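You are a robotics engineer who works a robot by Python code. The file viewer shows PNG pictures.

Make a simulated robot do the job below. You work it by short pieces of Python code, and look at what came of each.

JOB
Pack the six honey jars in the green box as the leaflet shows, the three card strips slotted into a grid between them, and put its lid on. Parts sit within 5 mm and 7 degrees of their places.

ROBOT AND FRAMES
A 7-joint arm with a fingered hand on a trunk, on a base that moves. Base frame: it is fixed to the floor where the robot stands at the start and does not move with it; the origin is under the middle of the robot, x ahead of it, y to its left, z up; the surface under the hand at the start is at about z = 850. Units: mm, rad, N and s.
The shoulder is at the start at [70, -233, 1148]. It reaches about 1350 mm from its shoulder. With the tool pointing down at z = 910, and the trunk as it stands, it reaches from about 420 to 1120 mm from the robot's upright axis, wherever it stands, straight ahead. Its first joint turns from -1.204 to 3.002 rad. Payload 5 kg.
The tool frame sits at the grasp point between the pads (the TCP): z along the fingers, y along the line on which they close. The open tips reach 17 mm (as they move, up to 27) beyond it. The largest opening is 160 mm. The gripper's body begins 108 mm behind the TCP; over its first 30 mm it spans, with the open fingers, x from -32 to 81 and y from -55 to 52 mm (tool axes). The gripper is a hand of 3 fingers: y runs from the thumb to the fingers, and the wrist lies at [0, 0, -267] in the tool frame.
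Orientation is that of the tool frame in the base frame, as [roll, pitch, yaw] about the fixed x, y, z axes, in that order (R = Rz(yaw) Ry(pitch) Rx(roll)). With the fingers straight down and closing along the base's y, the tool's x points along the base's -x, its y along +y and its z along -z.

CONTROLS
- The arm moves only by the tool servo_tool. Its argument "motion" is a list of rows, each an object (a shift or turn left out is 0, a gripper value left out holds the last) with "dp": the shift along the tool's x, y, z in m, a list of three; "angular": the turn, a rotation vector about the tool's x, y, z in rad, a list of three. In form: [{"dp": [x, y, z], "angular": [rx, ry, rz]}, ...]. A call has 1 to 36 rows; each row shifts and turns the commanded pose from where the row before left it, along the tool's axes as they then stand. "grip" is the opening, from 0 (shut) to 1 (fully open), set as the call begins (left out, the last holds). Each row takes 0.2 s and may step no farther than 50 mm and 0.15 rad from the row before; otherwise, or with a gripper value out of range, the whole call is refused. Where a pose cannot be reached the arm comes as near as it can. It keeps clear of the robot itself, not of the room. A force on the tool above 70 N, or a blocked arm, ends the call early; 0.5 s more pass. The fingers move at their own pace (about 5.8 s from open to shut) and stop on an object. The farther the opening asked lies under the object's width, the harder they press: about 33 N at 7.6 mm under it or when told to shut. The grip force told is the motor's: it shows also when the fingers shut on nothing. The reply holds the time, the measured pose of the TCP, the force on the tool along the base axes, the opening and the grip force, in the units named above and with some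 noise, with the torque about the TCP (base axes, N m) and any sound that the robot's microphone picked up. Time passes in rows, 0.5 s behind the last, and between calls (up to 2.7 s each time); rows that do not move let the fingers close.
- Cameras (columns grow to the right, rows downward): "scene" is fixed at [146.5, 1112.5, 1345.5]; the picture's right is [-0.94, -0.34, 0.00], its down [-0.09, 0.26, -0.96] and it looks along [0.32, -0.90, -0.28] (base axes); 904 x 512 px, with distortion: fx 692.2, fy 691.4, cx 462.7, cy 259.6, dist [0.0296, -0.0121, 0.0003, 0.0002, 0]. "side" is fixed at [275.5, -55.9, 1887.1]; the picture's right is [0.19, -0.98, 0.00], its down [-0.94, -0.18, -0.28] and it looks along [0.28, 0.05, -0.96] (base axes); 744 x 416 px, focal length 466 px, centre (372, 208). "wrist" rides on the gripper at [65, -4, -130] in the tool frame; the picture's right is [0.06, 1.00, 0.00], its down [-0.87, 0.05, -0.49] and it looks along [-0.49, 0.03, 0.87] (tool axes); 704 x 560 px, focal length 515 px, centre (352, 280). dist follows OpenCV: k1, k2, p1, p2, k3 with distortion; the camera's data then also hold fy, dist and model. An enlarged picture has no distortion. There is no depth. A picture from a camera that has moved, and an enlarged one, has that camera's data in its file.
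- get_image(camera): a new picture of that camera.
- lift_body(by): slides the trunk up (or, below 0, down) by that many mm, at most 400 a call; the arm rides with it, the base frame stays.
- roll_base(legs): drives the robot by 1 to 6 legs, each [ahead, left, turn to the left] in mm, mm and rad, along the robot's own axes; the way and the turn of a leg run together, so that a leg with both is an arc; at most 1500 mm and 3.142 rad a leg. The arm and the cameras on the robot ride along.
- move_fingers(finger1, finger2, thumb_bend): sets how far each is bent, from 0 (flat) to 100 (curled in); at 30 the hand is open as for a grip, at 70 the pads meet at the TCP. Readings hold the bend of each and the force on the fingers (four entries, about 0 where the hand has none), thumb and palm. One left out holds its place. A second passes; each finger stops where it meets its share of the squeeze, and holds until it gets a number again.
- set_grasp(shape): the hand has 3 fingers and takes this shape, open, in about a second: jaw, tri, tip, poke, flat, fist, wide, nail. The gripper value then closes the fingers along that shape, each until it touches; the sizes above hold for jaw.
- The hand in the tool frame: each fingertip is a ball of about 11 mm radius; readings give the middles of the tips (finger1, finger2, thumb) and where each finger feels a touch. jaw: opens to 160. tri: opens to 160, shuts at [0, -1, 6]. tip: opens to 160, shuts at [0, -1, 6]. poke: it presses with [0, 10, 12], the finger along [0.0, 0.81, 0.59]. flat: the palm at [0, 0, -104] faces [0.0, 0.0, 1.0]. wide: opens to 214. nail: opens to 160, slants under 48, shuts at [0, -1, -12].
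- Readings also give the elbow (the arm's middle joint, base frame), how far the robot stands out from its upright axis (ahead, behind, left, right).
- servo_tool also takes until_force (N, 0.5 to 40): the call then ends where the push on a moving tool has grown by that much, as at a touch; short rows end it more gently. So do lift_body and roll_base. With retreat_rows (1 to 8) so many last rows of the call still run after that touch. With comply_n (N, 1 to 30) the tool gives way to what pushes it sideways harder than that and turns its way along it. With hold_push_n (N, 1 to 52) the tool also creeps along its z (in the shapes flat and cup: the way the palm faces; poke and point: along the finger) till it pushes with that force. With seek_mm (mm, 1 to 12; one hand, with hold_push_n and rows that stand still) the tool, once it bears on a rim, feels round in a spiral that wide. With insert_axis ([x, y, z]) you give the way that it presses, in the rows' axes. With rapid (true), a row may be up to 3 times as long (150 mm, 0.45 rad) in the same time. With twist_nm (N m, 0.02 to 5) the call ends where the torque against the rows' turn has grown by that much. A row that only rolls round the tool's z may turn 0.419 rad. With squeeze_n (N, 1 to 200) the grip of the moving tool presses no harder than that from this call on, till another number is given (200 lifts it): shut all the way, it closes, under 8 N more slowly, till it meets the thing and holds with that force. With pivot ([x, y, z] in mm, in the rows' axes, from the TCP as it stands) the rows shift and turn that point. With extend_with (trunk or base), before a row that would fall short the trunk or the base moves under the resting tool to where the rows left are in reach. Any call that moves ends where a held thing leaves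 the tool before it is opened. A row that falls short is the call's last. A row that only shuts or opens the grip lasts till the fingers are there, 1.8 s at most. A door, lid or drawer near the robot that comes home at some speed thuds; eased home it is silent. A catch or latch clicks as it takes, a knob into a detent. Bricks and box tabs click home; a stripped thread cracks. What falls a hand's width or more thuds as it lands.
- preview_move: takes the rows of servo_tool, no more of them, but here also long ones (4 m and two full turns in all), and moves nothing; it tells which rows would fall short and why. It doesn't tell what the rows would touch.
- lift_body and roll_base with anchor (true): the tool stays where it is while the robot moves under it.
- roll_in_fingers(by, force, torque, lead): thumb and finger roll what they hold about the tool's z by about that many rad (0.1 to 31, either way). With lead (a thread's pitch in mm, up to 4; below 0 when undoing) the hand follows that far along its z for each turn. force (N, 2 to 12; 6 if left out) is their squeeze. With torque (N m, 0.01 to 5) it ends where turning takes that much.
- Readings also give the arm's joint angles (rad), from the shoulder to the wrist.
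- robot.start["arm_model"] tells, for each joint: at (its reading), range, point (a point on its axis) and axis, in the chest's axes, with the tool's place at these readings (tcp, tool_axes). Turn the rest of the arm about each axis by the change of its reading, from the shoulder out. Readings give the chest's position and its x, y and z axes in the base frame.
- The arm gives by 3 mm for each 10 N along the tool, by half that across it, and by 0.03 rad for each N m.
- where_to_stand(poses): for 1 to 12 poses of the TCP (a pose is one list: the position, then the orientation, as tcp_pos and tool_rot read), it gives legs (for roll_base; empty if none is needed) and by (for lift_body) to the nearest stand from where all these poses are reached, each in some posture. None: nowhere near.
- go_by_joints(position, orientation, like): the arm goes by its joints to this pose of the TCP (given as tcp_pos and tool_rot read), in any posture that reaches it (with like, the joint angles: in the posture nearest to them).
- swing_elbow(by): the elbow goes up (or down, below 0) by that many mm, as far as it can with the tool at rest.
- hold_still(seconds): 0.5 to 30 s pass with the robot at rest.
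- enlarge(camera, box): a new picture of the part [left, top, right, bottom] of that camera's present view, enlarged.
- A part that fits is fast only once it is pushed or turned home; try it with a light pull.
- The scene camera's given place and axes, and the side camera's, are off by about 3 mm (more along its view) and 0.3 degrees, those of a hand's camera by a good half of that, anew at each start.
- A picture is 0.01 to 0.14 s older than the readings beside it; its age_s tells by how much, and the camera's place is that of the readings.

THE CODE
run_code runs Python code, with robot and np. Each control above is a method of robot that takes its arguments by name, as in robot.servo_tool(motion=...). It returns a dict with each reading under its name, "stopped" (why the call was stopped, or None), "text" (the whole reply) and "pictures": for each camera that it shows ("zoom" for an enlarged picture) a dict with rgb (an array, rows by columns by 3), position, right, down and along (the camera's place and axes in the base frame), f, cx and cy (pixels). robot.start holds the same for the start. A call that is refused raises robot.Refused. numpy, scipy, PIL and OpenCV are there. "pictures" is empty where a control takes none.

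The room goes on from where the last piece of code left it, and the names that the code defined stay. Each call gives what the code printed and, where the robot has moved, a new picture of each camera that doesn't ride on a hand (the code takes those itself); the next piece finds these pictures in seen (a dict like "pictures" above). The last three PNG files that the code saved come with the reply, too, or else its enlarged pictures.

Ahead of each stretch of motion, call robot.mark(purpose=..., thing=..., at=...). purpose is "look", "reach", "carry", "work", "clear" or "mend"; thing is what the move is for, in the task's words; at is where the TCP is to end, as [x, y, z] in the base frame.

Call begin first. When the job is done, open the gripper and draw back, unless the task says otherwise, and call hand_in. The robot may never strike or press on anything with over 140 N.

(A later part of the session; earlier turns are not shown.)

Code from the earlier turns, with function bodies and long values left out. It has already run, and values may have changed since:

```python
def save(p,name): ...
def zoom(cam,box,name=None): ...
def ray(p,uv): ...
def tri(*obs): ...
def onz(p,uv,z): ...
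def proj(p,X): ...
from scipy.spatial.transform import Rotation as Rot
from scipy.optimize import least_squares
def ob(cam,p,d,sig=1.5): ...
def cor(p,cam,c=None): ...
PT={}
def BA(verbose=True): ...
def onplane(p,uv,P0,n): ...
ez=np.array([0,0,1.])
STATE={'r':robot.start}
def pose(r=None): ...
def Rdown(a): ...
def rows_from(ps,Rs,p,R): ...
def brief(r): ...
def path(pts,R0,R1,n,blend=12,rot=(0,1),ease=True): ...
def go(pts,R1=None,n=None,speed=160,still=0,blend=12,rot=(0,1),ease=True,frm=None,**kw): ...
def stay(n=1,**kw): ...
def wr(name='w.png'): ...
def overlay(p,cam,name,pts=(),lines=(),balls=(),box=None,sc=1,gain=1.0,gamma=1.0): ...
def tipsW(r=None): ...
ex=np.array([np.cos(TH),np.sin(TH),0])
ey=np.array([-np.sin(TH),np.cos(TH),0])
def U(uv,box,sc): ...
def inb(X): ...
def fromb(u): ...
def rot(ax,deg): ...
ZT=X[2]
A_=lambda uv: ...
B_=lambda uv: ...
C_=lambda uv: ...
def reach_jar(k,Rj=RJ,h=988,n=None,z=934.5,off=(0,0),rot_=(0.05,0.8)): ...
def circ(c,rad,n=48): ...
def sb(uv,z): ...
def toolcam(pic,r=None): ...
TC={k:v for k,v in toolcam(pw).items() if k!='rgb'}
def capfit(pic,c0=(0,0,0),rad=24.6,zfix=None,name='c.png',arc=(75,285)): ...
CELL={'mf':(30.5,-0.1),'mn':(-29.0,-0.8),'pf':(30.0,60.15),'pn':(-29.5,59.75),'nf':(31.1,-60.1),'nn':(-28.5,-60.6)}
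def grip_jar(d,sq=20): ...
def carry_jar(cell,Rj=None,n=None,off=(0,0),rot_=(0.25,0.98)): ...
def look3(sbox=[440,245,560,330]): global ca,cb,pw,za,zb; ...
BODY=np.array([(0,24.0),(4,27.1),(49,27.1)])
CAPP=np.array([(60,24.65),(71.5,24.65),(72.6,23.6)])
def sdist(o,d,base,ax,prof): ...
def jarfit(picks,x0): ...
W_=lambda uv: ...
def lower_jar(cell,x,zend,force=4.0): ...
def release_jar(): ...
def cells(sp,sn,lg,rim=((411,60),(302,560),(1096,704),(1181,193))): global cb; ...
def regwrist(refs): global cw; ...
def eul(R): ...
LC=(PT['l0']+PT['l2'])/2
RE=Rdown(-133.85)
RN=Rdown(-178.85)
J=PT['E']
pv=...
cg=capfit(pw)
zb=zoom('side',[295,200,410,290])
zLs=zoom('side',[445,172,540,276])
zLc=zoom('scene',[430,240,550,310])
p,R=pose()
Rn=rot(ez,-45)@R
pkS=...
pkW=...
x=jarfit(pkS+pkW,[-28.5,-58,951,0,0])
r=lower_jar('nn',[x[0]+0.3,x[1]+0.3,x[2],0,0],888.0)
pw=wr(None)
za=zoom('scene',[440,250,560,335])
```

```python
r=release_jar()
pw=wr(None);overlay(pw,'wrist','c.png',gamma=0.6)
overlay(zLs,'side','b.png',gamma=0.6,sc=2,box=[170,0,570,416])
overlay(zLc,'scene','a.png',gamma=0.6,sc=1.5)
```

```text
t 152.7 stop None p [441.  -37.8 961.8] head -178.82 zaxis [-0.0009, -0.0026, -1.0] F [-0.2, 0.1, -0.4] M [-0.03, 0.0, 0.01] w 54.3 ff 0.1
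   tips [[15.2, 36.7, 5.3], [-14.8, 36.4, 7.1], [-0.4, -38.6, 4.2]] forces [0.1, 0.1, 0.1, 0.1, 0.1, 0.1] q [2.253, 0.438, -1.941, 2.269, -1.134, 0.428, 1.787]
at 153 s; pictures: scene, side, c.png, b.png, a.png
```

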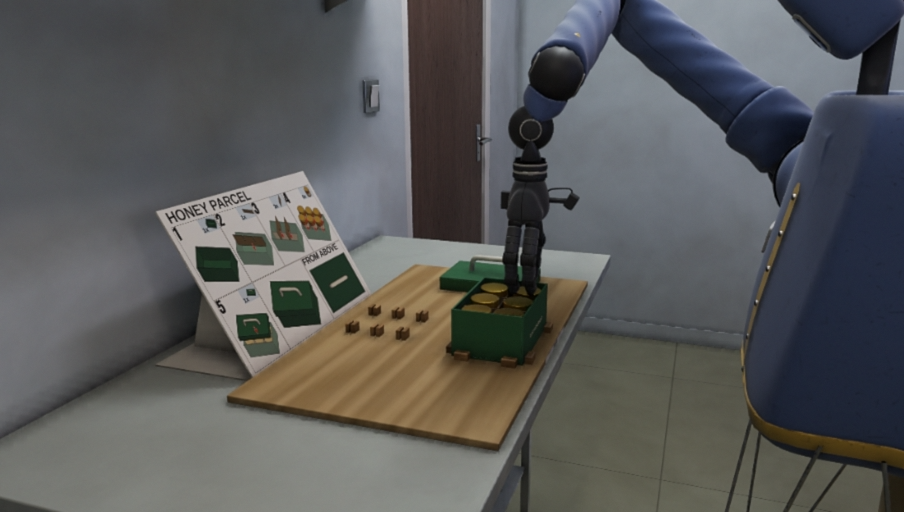

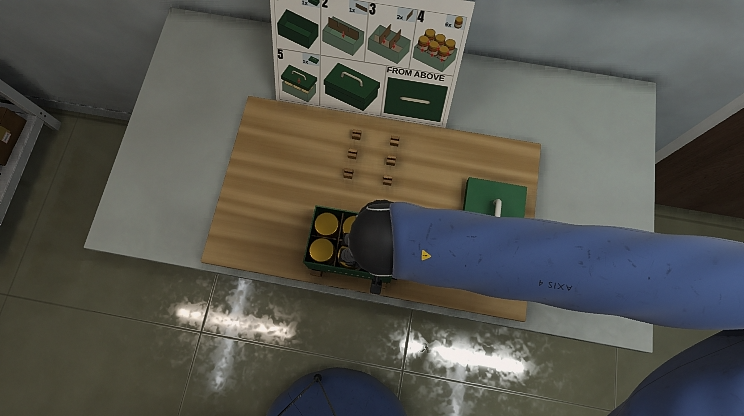

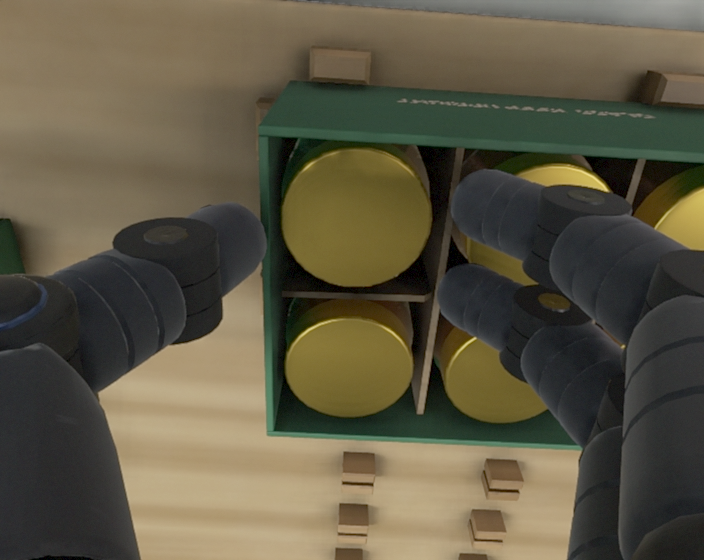

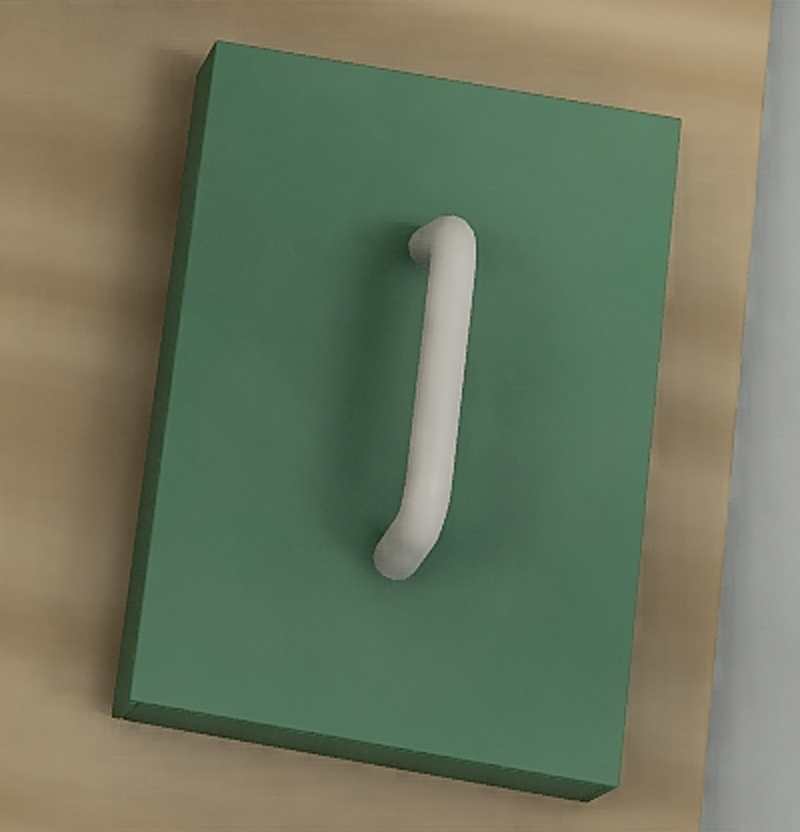

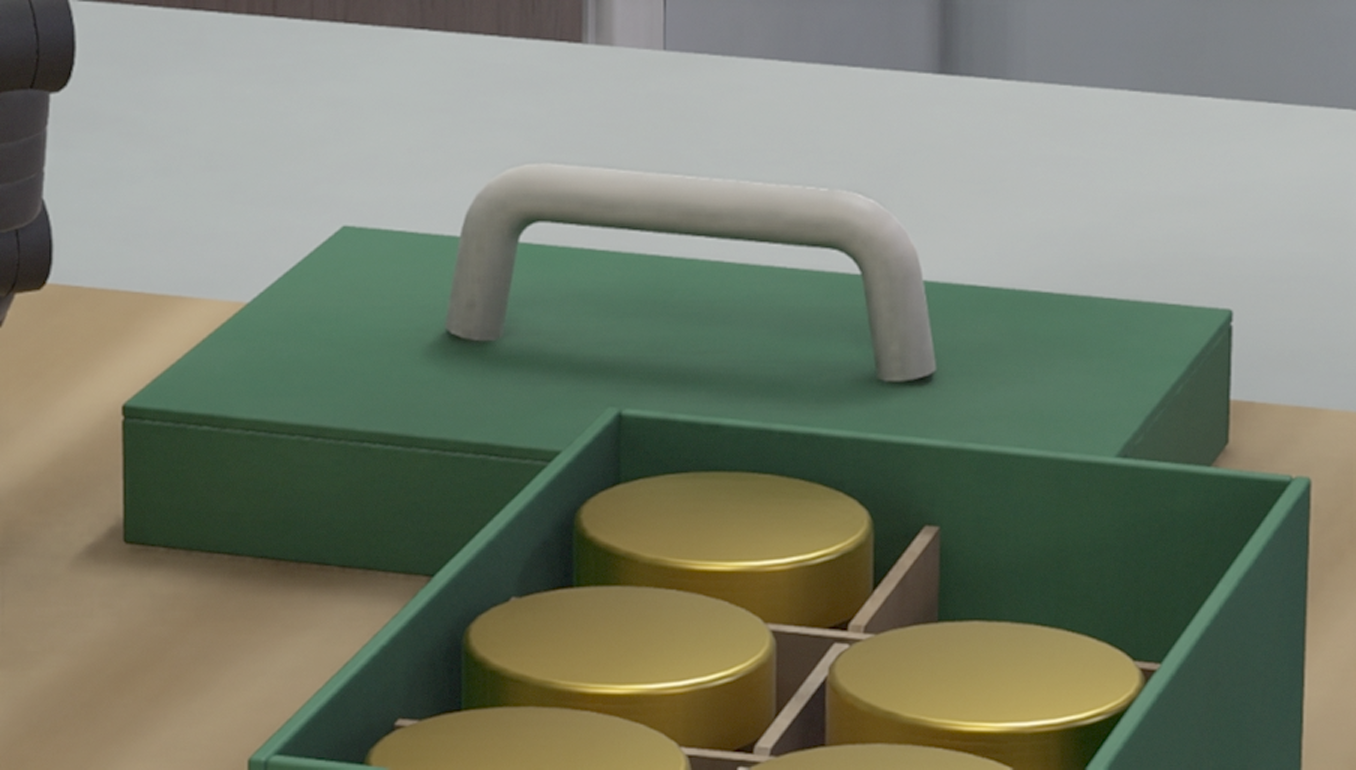

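```python
cs_=cor(zLs,'side');cc_=cor(zLc,'scene')
S_=lambda uv:(cs_,U(uv,[170,0],2));Cc=lambda uv:(cc_,U(uv,[0,0],1.5))
Q=[tri(S_(a),Cc(b)) for a,b in [((217,41),(122,405)),((681,119),(343,226)),((619,786),(1232,309))]];print(Q)
zl_=np.mean([q[0][2] for q in Q]);Q=[q[0] for q in Q]+[onz(*S_((130,699)),zl_)]
print(Q[3],[np.linalg.norm(Q[i]-Q[(i+1)%4]) for i in range(4)]);LC=np.mean(Q,0);print(LC)
v=Q[0]-Q[3]+Q[1]-Q[2];print('yaw',np.degrees(np.arctan2(v[1],v[0])))
print('bottom',tri(S_((197,76)),Cc((124,542))))
a=onplane(*Cc((690,175)),LC,ey);b=onplane(*Cc((690,234)),LC,ey);print(a,b,(a+b)/2)
HZ=(a+b)[2]/2
print(onz(*S_((419,375)),HZ),onz(*S_((464,380)),HZ))
```

```text
[(array([ 678.33, -199.78,  889.94]), [0.2, 0.2]), (array([ 680.79, -331.06,  889.88]), [0.2, 0.2]), (array([ 489.32, -334.4 ,  890.32]), [0.1, 0.1])]
[ 486.83 -203.01  890.05] [np.float64(131.30619632313957), np.float64(191.49901117154963), np.float64(131.40868352463005), np.float64(191.52267049331113)]
[ 583.82 -267.06  890.05]
yaw 0.9821668284075029
bottom (array([ 678.02, -199.6 ,  861.71]), [0.3, 0.3])
[ 583.9  -267.06  927.75] [ 583.78 -267.06  915.57] [ 583.84 -267.06  921.66]
[ 581.85 -261.32  921.66] [ 582.83 -273.26  921.66]
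at 153 s; pictures: none, as the robot has not moved
```

```python
p,R=pose();RH=Rdown(1.0-180);G=np.array([LC[0],LC[1]+1.0,926.5])
robot.mark(purpose='reach',thing='lid',at=G.tolist())
r=go([[p[0],p[1],992],[G[0],G[1],985],G],RH,n=15,blend=11,grip=30/160)
pw=wr(None);overlay(pw,'wrist','c.png',gamma=0.7)
zb=zoom('side',[295,200,410,290]);overlay(zb,'side','b.png',gamma=0.6,sc=2)
za=zoom('scene',[435,235,555,335]);overlay(za,'scene','a.png',gamma=0.6,sc=2,box=[130,0,780,513],balls=[(t,11) for t in tipsW()])
```

```text
t 156.2 stop None p [ 585.3 -267.6  925.5] head -179.16 zaxis [0.003, -0.0005, -1.0] F [-0.4, 0.2, 0.2] M [0.01, -0.02, 0.04] w 30.4 ff 0.1
   tips [[15.2, 25.1, 6.1], [-14.6, 25.8, 6.3], [0.4, -27.4, 5.3]] forces [0.1, 0.0, 0.1, 0.1, 0.0, 0.1] q [2.258, 0.735, -2.222, 2.03, -1.216, 0.367, 1.182]
at 156 s; pictures: scene, side, c.png, b.png, a.png
```

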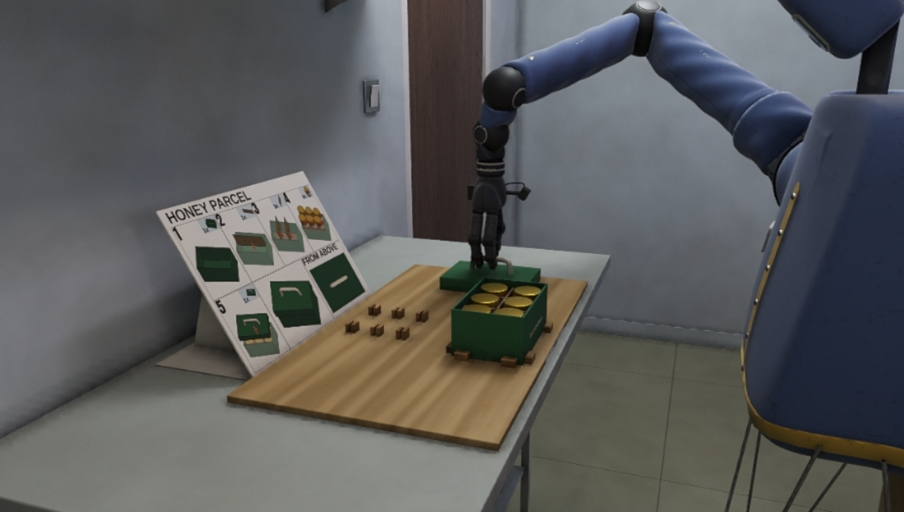

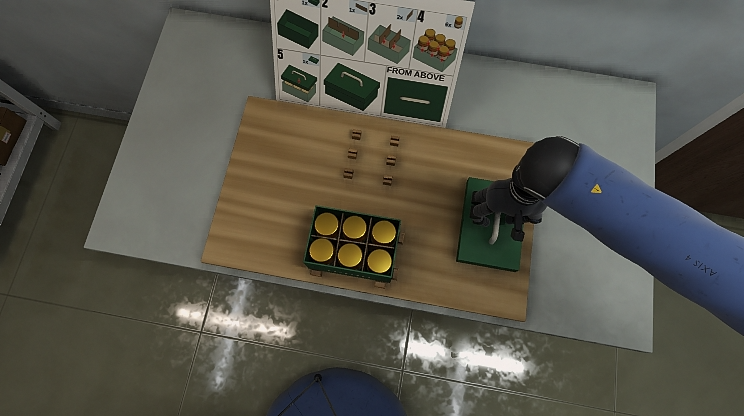

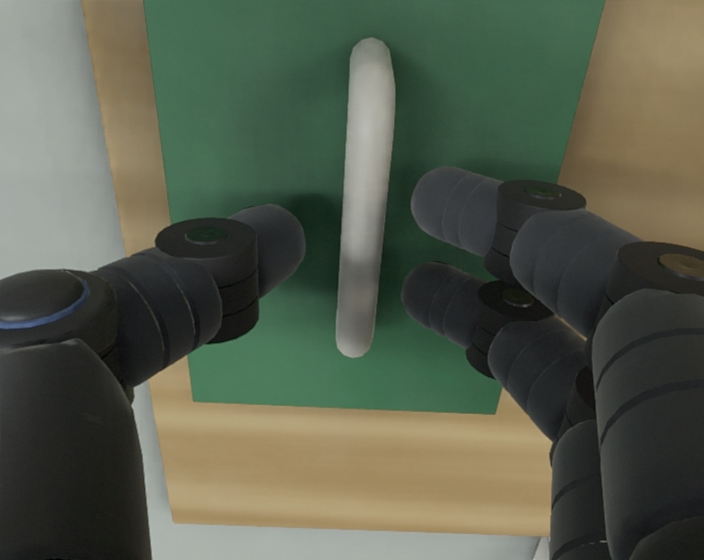

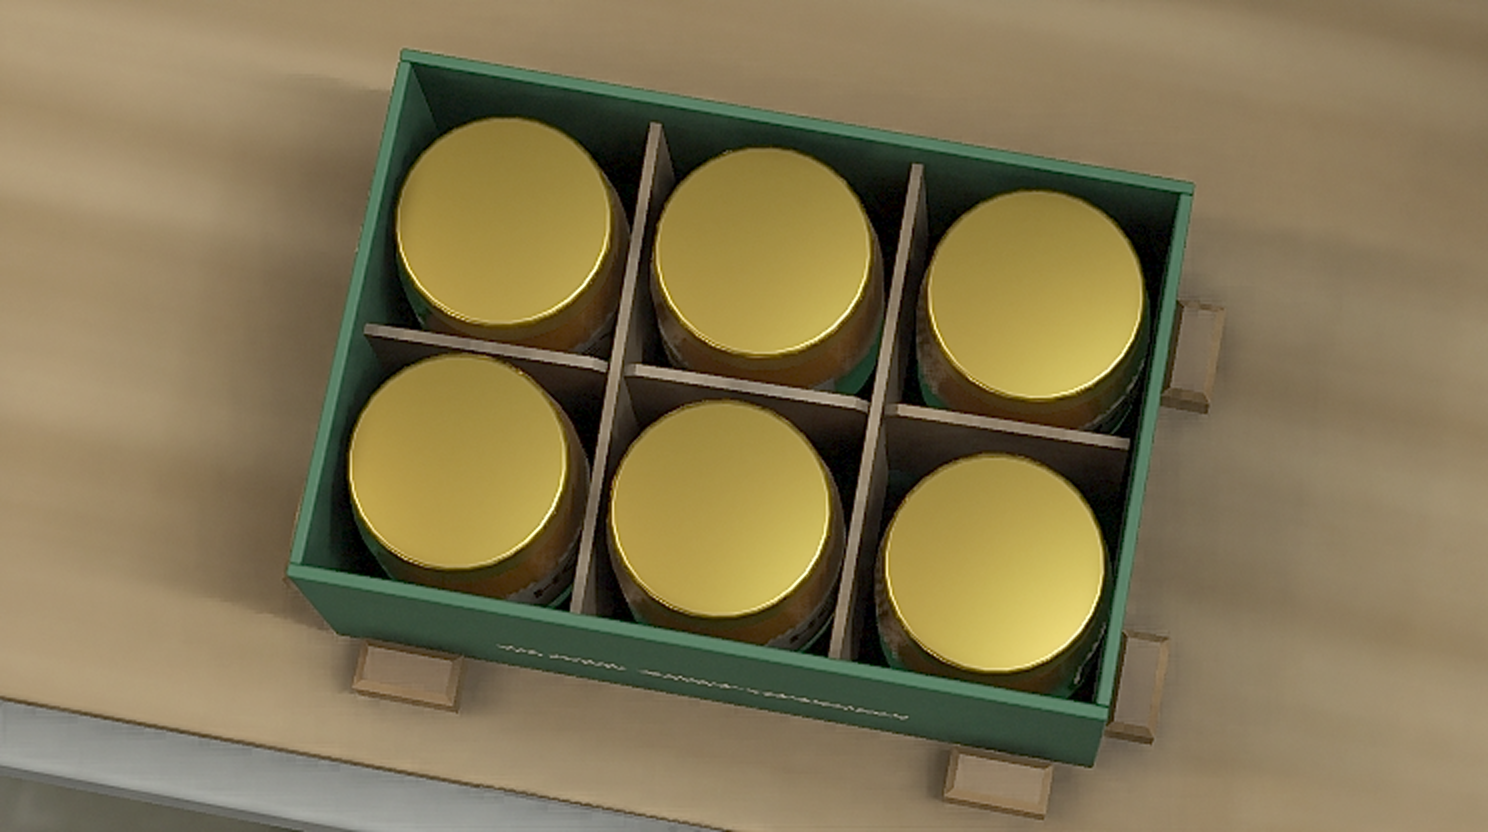

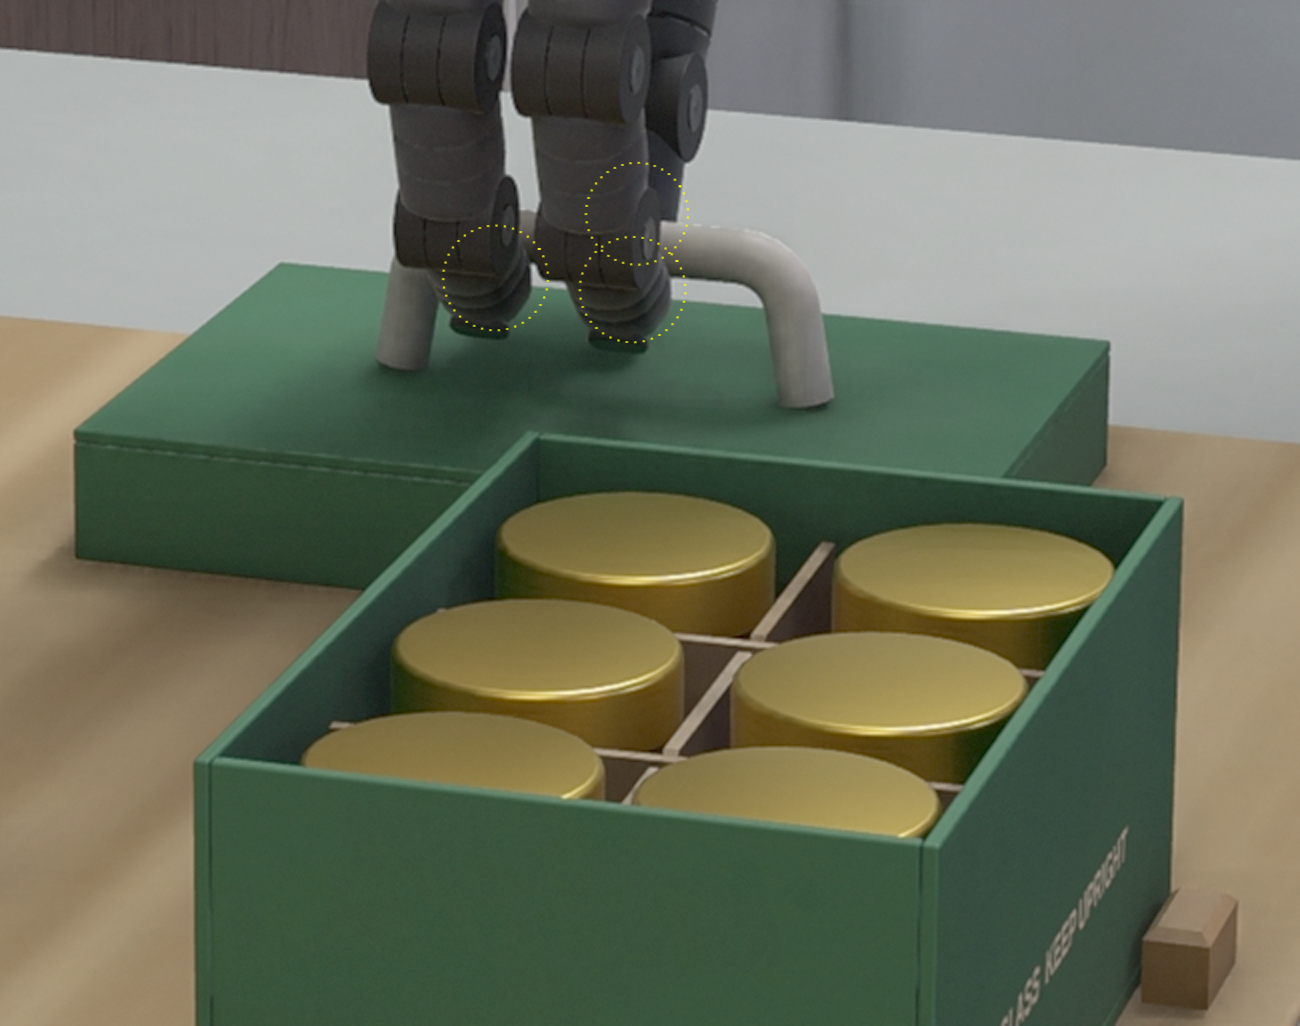

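```python
cb=cor(zb,'side');ca=cor(za,'scene')
rimi=np.array([inb(onz(cb,np.array(uv)/2,945.7)) for uv in [(411,61),(302,563),(1096,704),(1181,193)]]);c0=rimi.mean(0)[:2];print('box centre',c0)
rimo=np.array([inb(onz(cb,np.array(uv)/2,945.5)) for uv in [(402,48),(288,573),(1107,717),(1195,183)]]);print(rimo,rimo.mean(0))
for nm,s_,c_,nom in [('pf',(503.5,222),None,(29.9,59.9)),('pn',(457.5,462),None,(-29.9,59.9)),('mf',(763,252),(537,649),(29.9,0)),('mn',(720,510),(879,683),(-29.9,0)),('nf',(1036,295),(636,538),(29.9,-59.9)),('nn',(995,563),(974,571),(-29.9,-59.9))]:
    X=inb(onz(*B_(s_),938));print(nm,'off',X[:2]-c0-nom,'z',None if c_ is None else tri(B_(s_),A_(c_))[0][2].round(1))
for nm,a,b in [('+y',(656,123),(577,610)),('-y',(918,165),(835,655)),('long',(365,329),(1129,444))]: print(nm,sb(a,ZT)-c0,sb(b,ZT)-c0)
def res(x):
    Rz=rot(ez,x[3]);P=[x[:3]+Rz@np.array(v) for v in [(-95.75,-65.65,0),(-95.75,65.65,0)]]
    rr=list((proj(TC,np.array(P))-[(193,402),(495,415)]).ravel())
    for uv,yy in [((144,0),-65.65),((605,0),65.65)]: rr.append(3*((Rz.T@(onz(TC,uv,x[2])-x[:3]))[1]-yy))
    return rr
s=least_squares(res,[0,0,36,0]);print('lid top centre in tool',s.x,s.fun)
```

```text
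box centre [0.48 0.06]
[[ 61.43  91.54 945.5 ]
 [-60.73  90.83 945.5 ]
 [-60.08 -91.37 945.5 ]
 [ 61.9  -91.04 945.5 ]] [  0.63  -0.01 945.5 ]
pf off [-3.1   1.62] z None
pn off [0.81 0.44] z None
mf off [0.4  2.33] z 937.7
mn off [0.52 0.68] z 937.8
nf off [ 1.46 -0.21] z 937.6
nn off [-0.39 -1.61] z 937.7
+y [57.44 32.76] [-55.97  28.21]
-y [ 58.23 -28.22] [-55.69 -30.06]
long [-1.74 88.22] [  2.7  -86.39]
lid top centre in tool [ 3.6   0.33 34.6  -0.18] [ 0.03  0.01 -0.04 -0.03  0.02 -0.03]
at 156 s; pictures: none, as the robot has not moved
```

```python
r=robot.servo_tool(motion=[{'dp':[0.0039,0.001,-0.0012]}]+[{'dp':[0,0,0]}]*5,grip=0,squeeze_n=22);STATE['r']=r;brief(r)
assert min(r['finger forces'][0],r['finger forces'][1],r['finger forces'][4])>3
p,R=pose();Rn=rot(ez,90.3)@R
T=fromb([0.6,1.0,945.5+6+65.0])
robot.mark(purpose='carry',thing='lid',at=[T[0],T[1],985])
r=go([[p[0],p[1],1032],[T[0]+4,T[1]-10,1032],T],Rn,n=24,blend=12,rot=(0.2,0.97))
pw=wr(None);overlay(pw,'wrist','c.png',gamma=0.7)
zb=zoom('side',[290,195,415,290]);overlay(zb,'side','b.png',gamma=0.6,sc=2)
za=zoom('scene',[440,255,560,340]);overlay(za,'scene','a.png',gamma=0.6,sc=2,box=[100,0,800,513])
```

```text
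t 157.8 stop None p [ 580.  -265.3  926.6] head -179.16 zaxis [0.003, 0.0016, -1.0] F [0.7, 0.3, 0.2] M [0.01, -0.02, -0.01] w 9.9 ff 21.8
   tips [[14.6, 13.7, 5.5], [-14.4, 12.5, 5.8], [0.1, -15.4, 4.5]] forces [9.9, 8.9, 0.1, 0.0, 18.7, 0.0] q [2.264, 0.74, -2.217, 2.042, -1.22, 0.368, 1.192]
    touch: [[14.7, 5.3, 4.5], [-15.1, 5.6, 5.4], [-0.1, -7.3, 3.9]]
t 162.8 stop None p [ 470.5   22.6 1018.2] head -88.81 zaxis [-0.0006, -0.0, -1.0] F [-0.1, 0.9, -0.7] M [0.0, -0.01, 0.0] w 9.8 ff 22.6
   tips [[14.6, 13.7, 5.5], [-14.4, 12.5, 5.8], [0.1, -15.4, 4.5]] forces [9.3, 9.0, 0.0, 0.0, 18.3, 0.0] q [2.358, 0.323, -1.97, 2.128, -1.063, 0.56, 0.208]
    touch: [[14.7, 5.0, 4.7], [-14.6, 4.8, 4.2], [-0.6, -6.6, 3.9]]
at 163 s; pictures: scene, side, c.png, b.png, a.png
```

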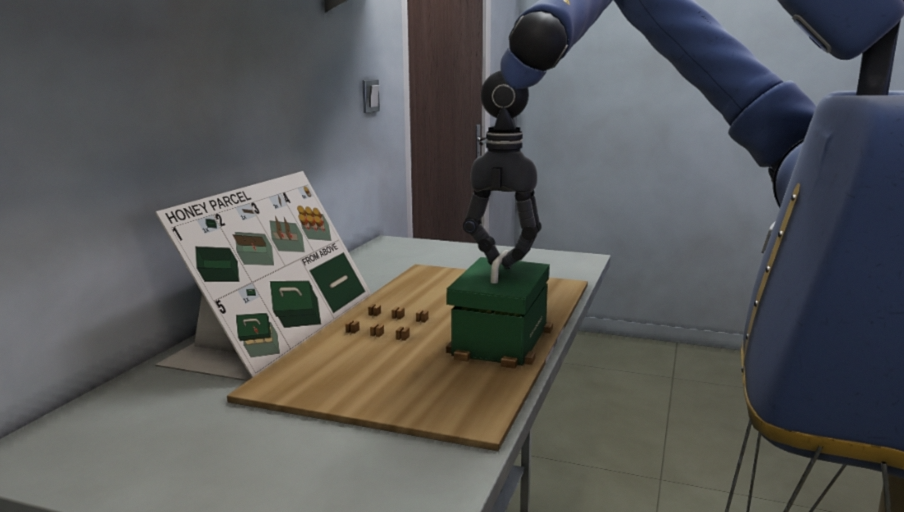

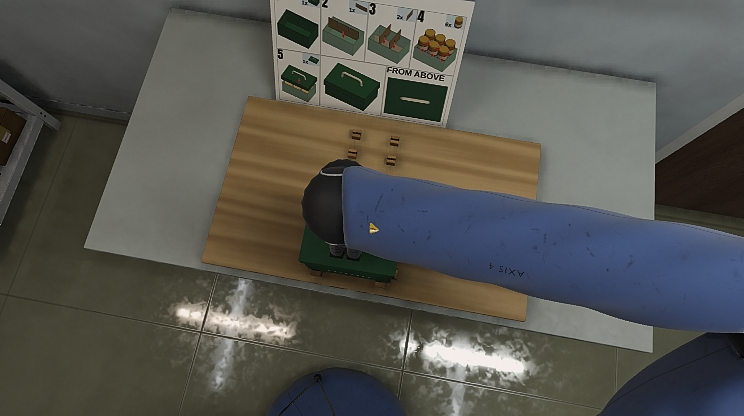

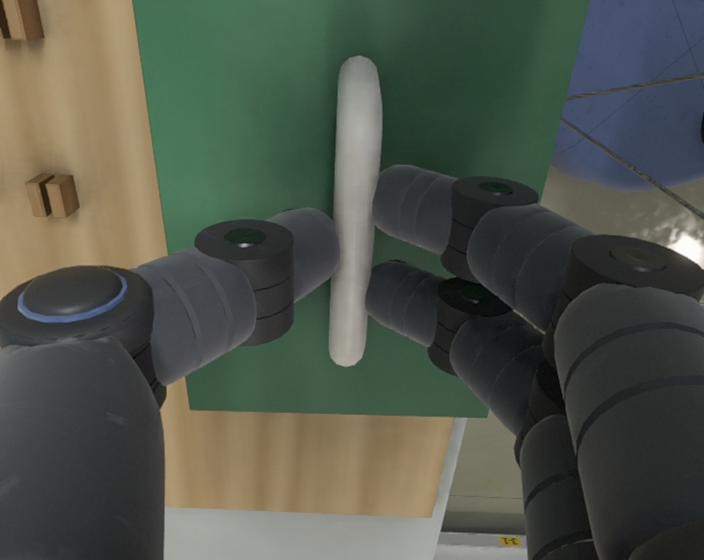

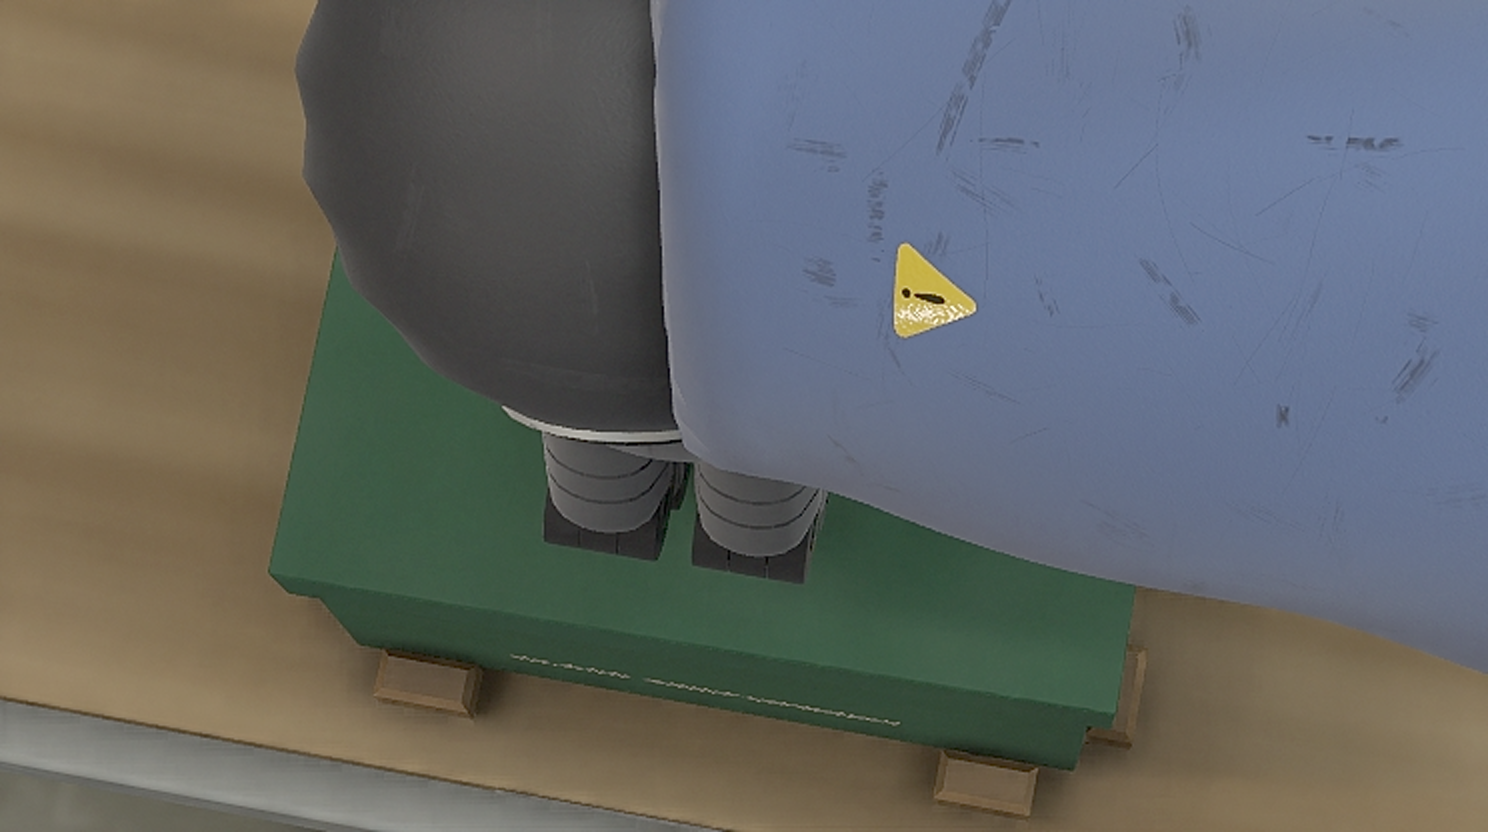

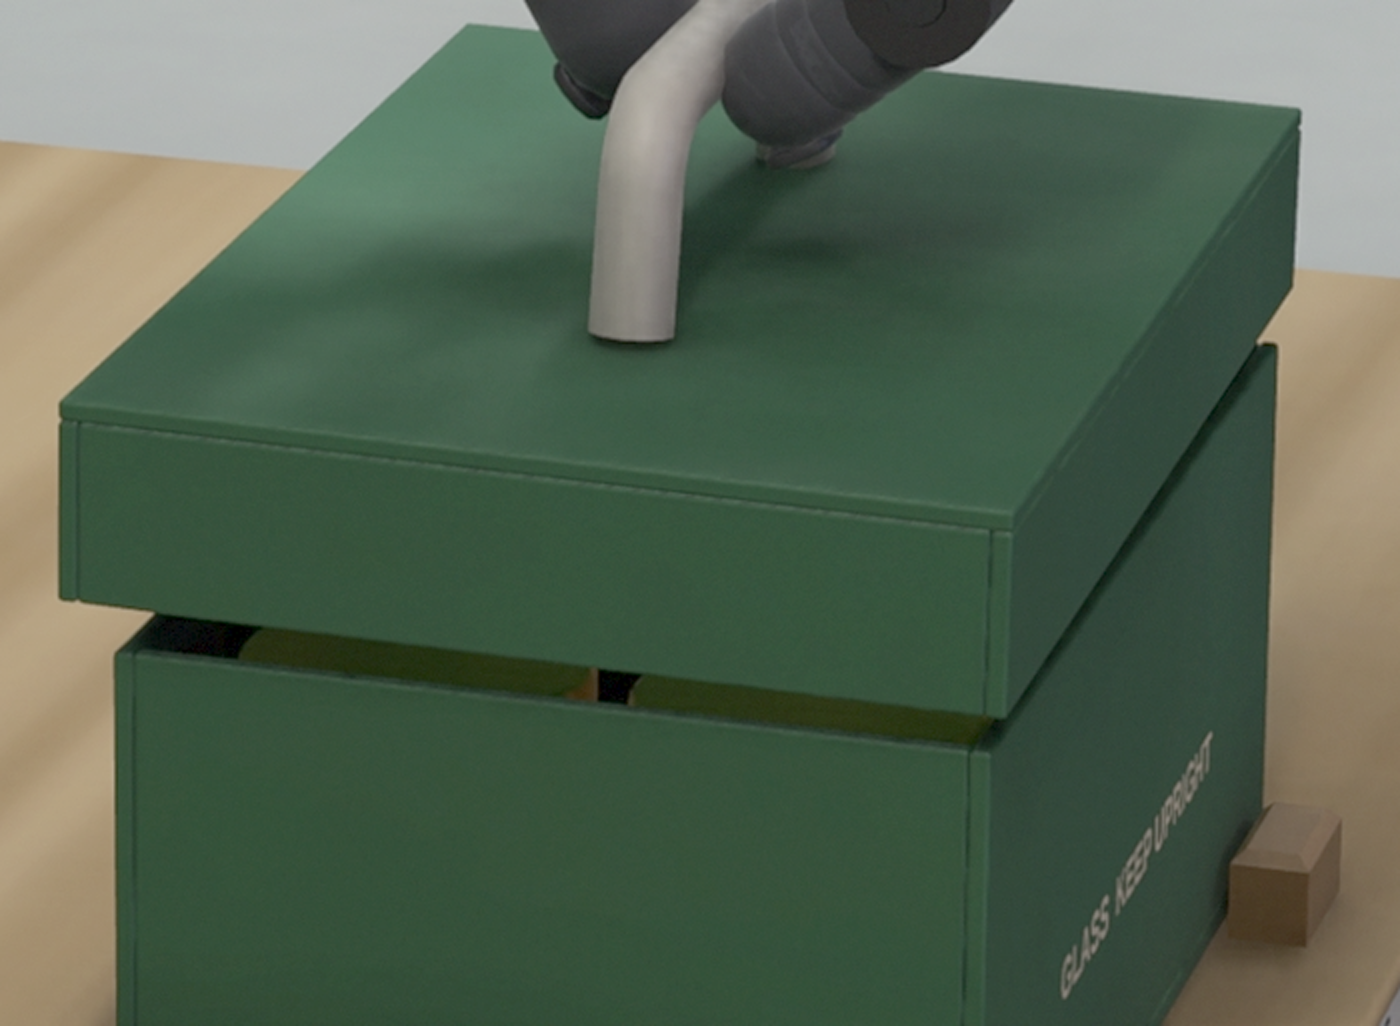

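```python
ca=cor(za,'scene');cb=cor(zb,'side')
A_=lambda uv:(ca,U(uv,[100,0],2))
hx,hy,hh=65.65,95.75,28.2
def lidfit(obs):
    def res(x):
        Rr=Rot.from_rotvec(np.radians(x[3:6])).as_matrix()
        return np.r_[np.concatenate([proj(c,fromb(x[:3]+Rr@(np.array(v)*[hx+x[6],hy+x[7],hh])))-uv for (c,uv),v in obs]),x[6:]/0.6]
    s=least_squares(res,[0,0,950,0,0,0,0,0]);print('lid bottom centre',s.x[:3],'rot deg',s.x[3:6],'size corr',s.x[6:],'res',np.round(s.fun,1));return s.x
x=lidfit([(A_((59,403)),(1,1,1)),(A_((1015,515)),(-1,1,1)),(A_((1301,107)),(-1,-1,1)),(A_((467,23)),(1,-1,1)),(A_((60,599)),(1,1,0)),(A_((1005,718)),(-1,1,0)),(A_((1293,286)),(-1,-1,0)),
 (B_((269,571)),(-1,1,1)),(B_((1117,714)),(-1,-1,1)),(B_((287,592)),(-1,1,0)),(B_((1110,728)),(-1,-1,0))])
print('box rim by scene',[inb(onz(*A_(uv),945.5)) for uv in [(115,653),(991,750),(1277,344)]])
```

```text
lid bottom centre [  3.19   0.06 953.43] rot deg [-0.19 -0.81  0.81] size corr [ 0.07 -0.02] res [ 0.3 -0.1 -0.6 -0.   0.6  0.5  0.3  0.  -0.6  0.2  0.5 -0.1  0.3 -0.2 -0.4  0.6 -0.5 -1.3  0.4 -0.   0.5 -0.4  0.1 -0. ]
box rim by scene [array([ 61.09,  92.23, 945.5 ]), array([-60.79,  89.86, 945.5 ]), array([-60.31, -89.95, 945.5 ])]
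at 163 s; pictures: none, as the robot has not moved
```

```python
p,R=pose();Rd=rot(ez,-0.63)@rot(ey,0.75)@rot(ex,0.19)
r=go([fromb([0.55,0.05,948.3])+Rd@(p-fromb(x[:3]))],Rd@R,n=3)
zb=zoom('side',[290,195,415,290]);overlay(zb,'side','b.png',gamma=0.6,sc=2)
za=zoom('scene',[440,255,560,340]);overlay(za,'scene','a.png',gamma=0.6,sc=2,box=[100,0,800,513])
```

```text
t 164.1 stop None p [ 469.4   23.3 1012.3] head -89.32 zaxis [-0.0207, 0.0068, -0.9998] F [0.6, -0.6, -0.6] M [-0.02, 0.05, -0.02] w 9.8 ff 21.9
   tips [[14.6, 13.7, 5.5], [-14.4, 12.5, 5.8], [0.1, -15.4, 4.5]] forces [9.3, 9.0, 0.1, 0.0, 18.3, 0.0] q [2.344, 0.328, -1.97, 2.126, -1.061, 0.567, 0.213]
    touch: [[15.6, 5.1, 4.4], [-14.8, 5.6, 4.4], [-0.4, -7.3, 3.9]]
at 164 s; pictures: scene, side, b.png, a.png
```

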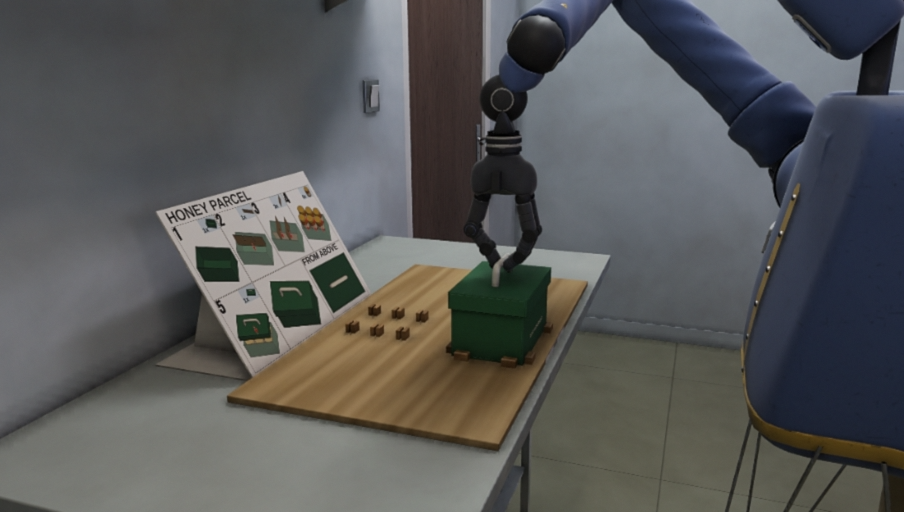

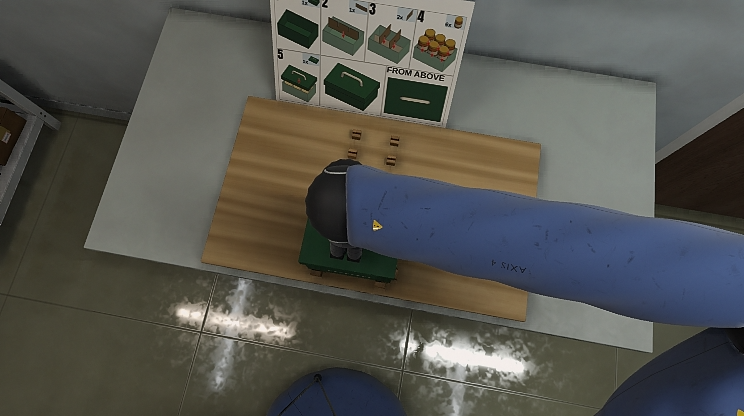

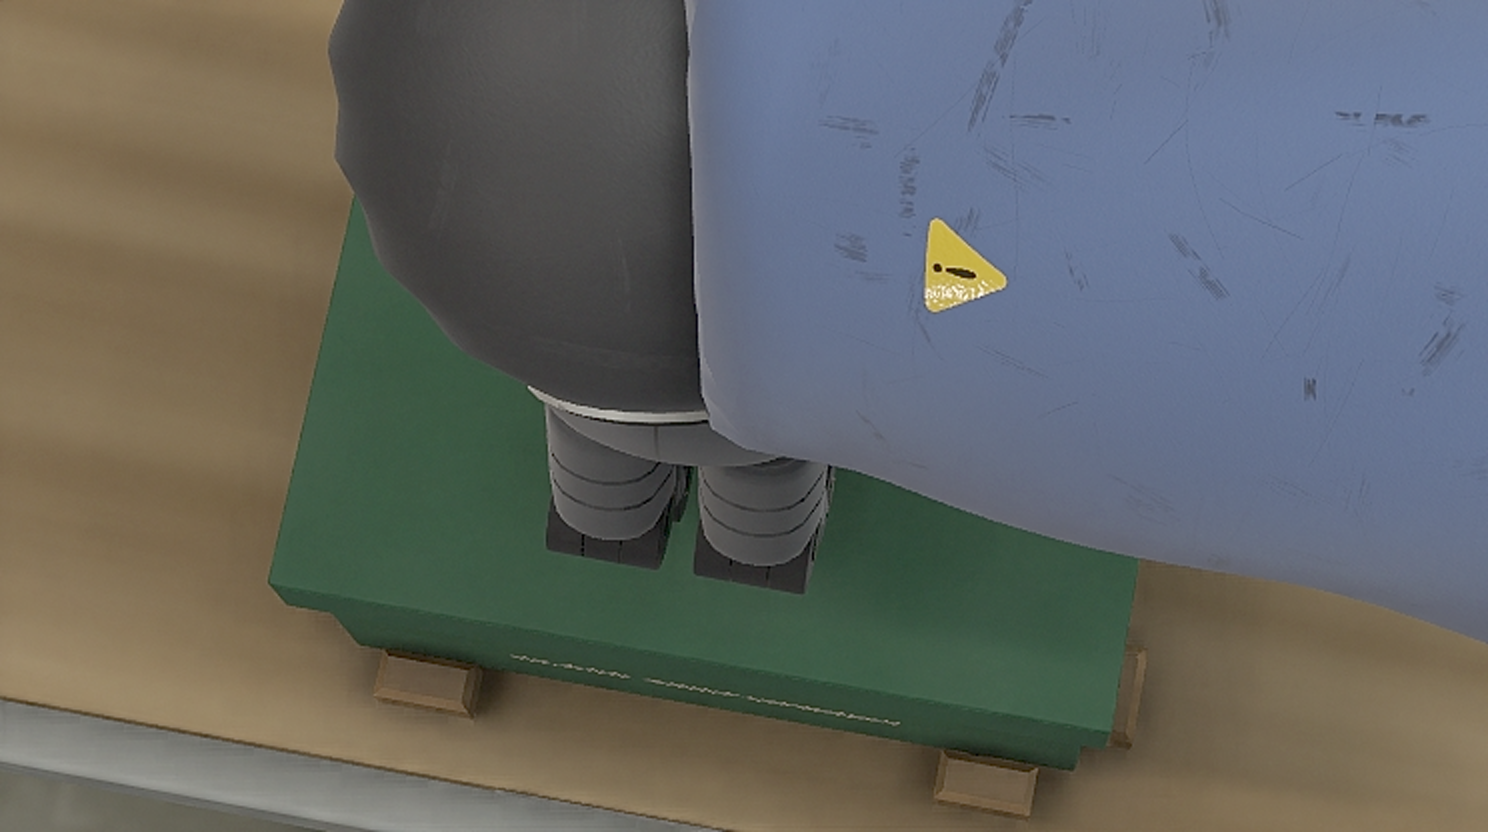

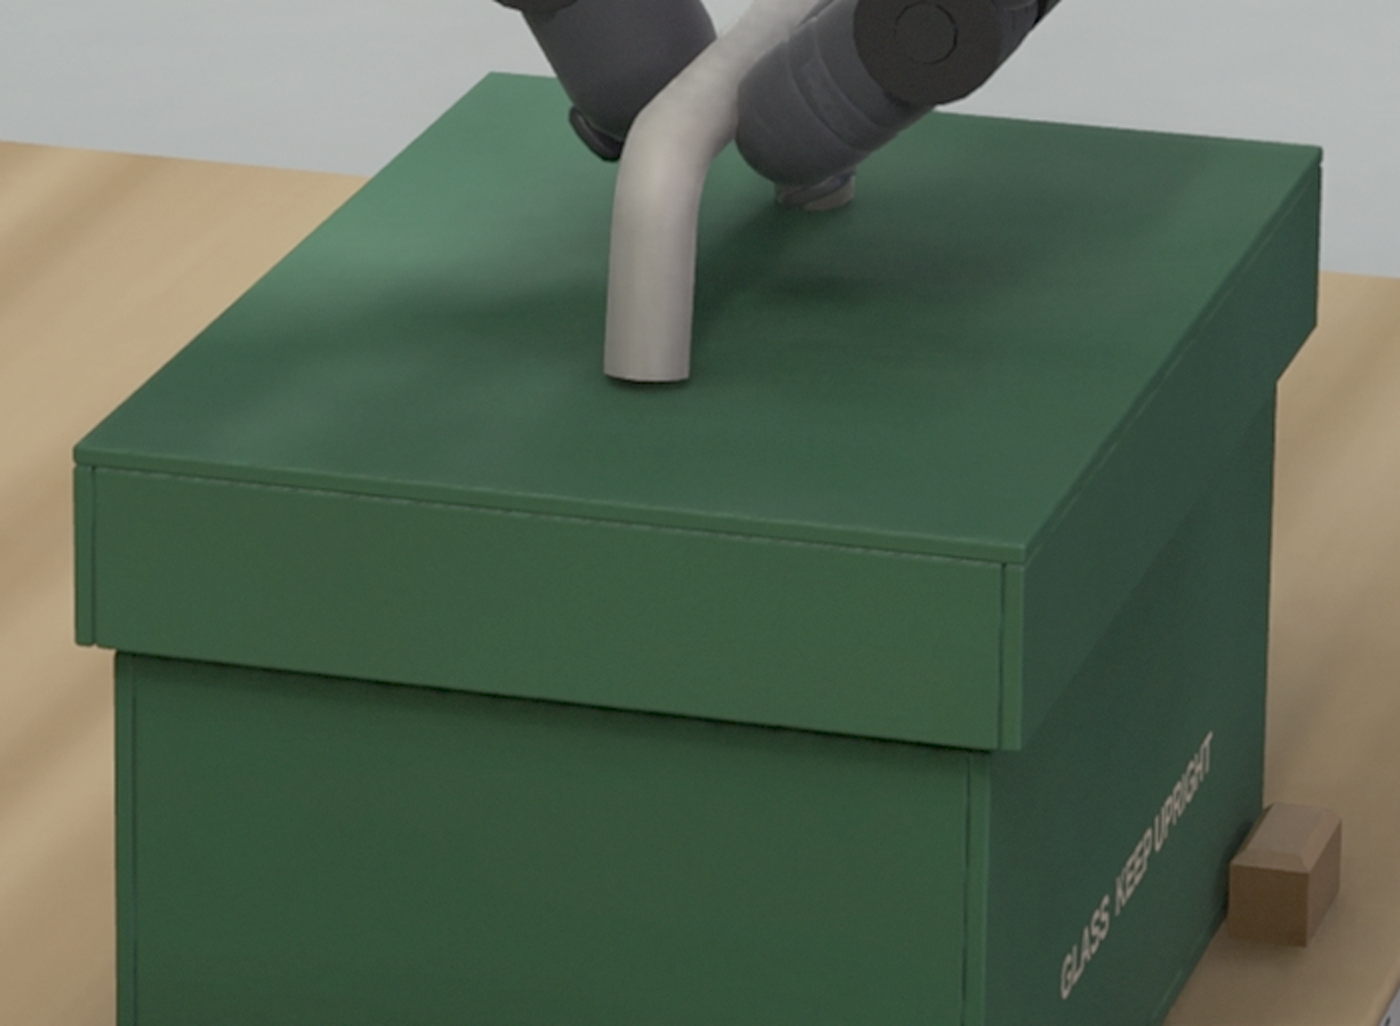

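```python
ca=cor(za,'scene');cb=cor(zb,'side')
x=lidfit([(A_((73,449)),(1,1,1)),(A_((1027,548)),(-1,1,1)),(A_((1323,146)),(-1,-1,1)),(A_((490,71)),(1,-1,1)),(A_((75,644)),(1,1,0)),(A_((1020,751)),(-1,1,0)),(A_((1317,323)),(-1,-1,0)),
 (B_((268,582)),(-1,1,1)),(B_((1111,733)),(-1,-1,1)),(B_((287,605)),(-1,1,0)),(B_((1104,748)),(-1,-1,0))])
d=np.array([0.5,0.0])-x[:2];assert np.abs(d).max()<2 and np.abs(x[3:6]-[0,0,0.18]).max()<0.5
p,R=pose();P1=p+d[0]*ex+d[1]*ey+[0,0,-0.5];D=x[2]-0.5-(945.5-25.2)
ps=[P1]+[P1-[0,0,v] for v in [2,4,7,11,15,19,23,D-2,D-0.5,D+1,D+2.5,D+4]]
r=robot.servo_tool(motion=rows_from(ps,[R]*len(ps),p,R),until_force=7);STATE['r']=r;brief(r);print('sank',p[2]-pose()[0][2],'of',D+0.5)
zb=zoom('side',[290,195,415,290]);overlay(zb,'side','b.png',gamma=0.6,sc=2)
za=zoom('scene',[440,255,560,340]);overlay(za,'scene','a.png',gamma=0.6,sc=2,box=[100,0,800,513])
```

```text
lid bottom centre [  0.14  -0.09 947.4 ] rot deg [0.16 0.19 0.26] size corr [ 0.17 -0.08] res [ 0.1 -0.6 -0.7  0.1  0.4 -0.2 -0.1  0.1  0.1  0.3  0.5  0.2  0.5  0.2  0.1  0.5 -0.2 -1.3 -0.2 -0.4  0.3 -0.1  0.3 -0.1]
t 167.5 stop stopped in row 13: the force on the tool changed by as much as was asked; the commanded pose now lies on the row's line, as far along as the tool got p [470.2  22.8 985.3] head -89.21 zaxis [-0.0207, 0.0057, -0.9998] F [1.2, -0.8, 2.1] M [-0.02, -0.01, -0.01] w 9.8 ff 22.1
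   tips [[14.6, 13.7, 5.5], [-14.4, 12.5, 5.8], [0.1, -15.4, 4.5]] forces [9.7, 9.6, 0.0, 0.0, 20.2, 0.0] q [2.309, 0.318, -1.991, 2.138, -1.042, 0.517, 0.227]
    touch: [[15.3, 5.9, 5.0], [-15.2, 5.0, 4.4], [0.5, -7.2, 3.8]]
sank 27.0 of 27.102177247613326
at 167 s; pictures: scene, side, b.png, a.png
```

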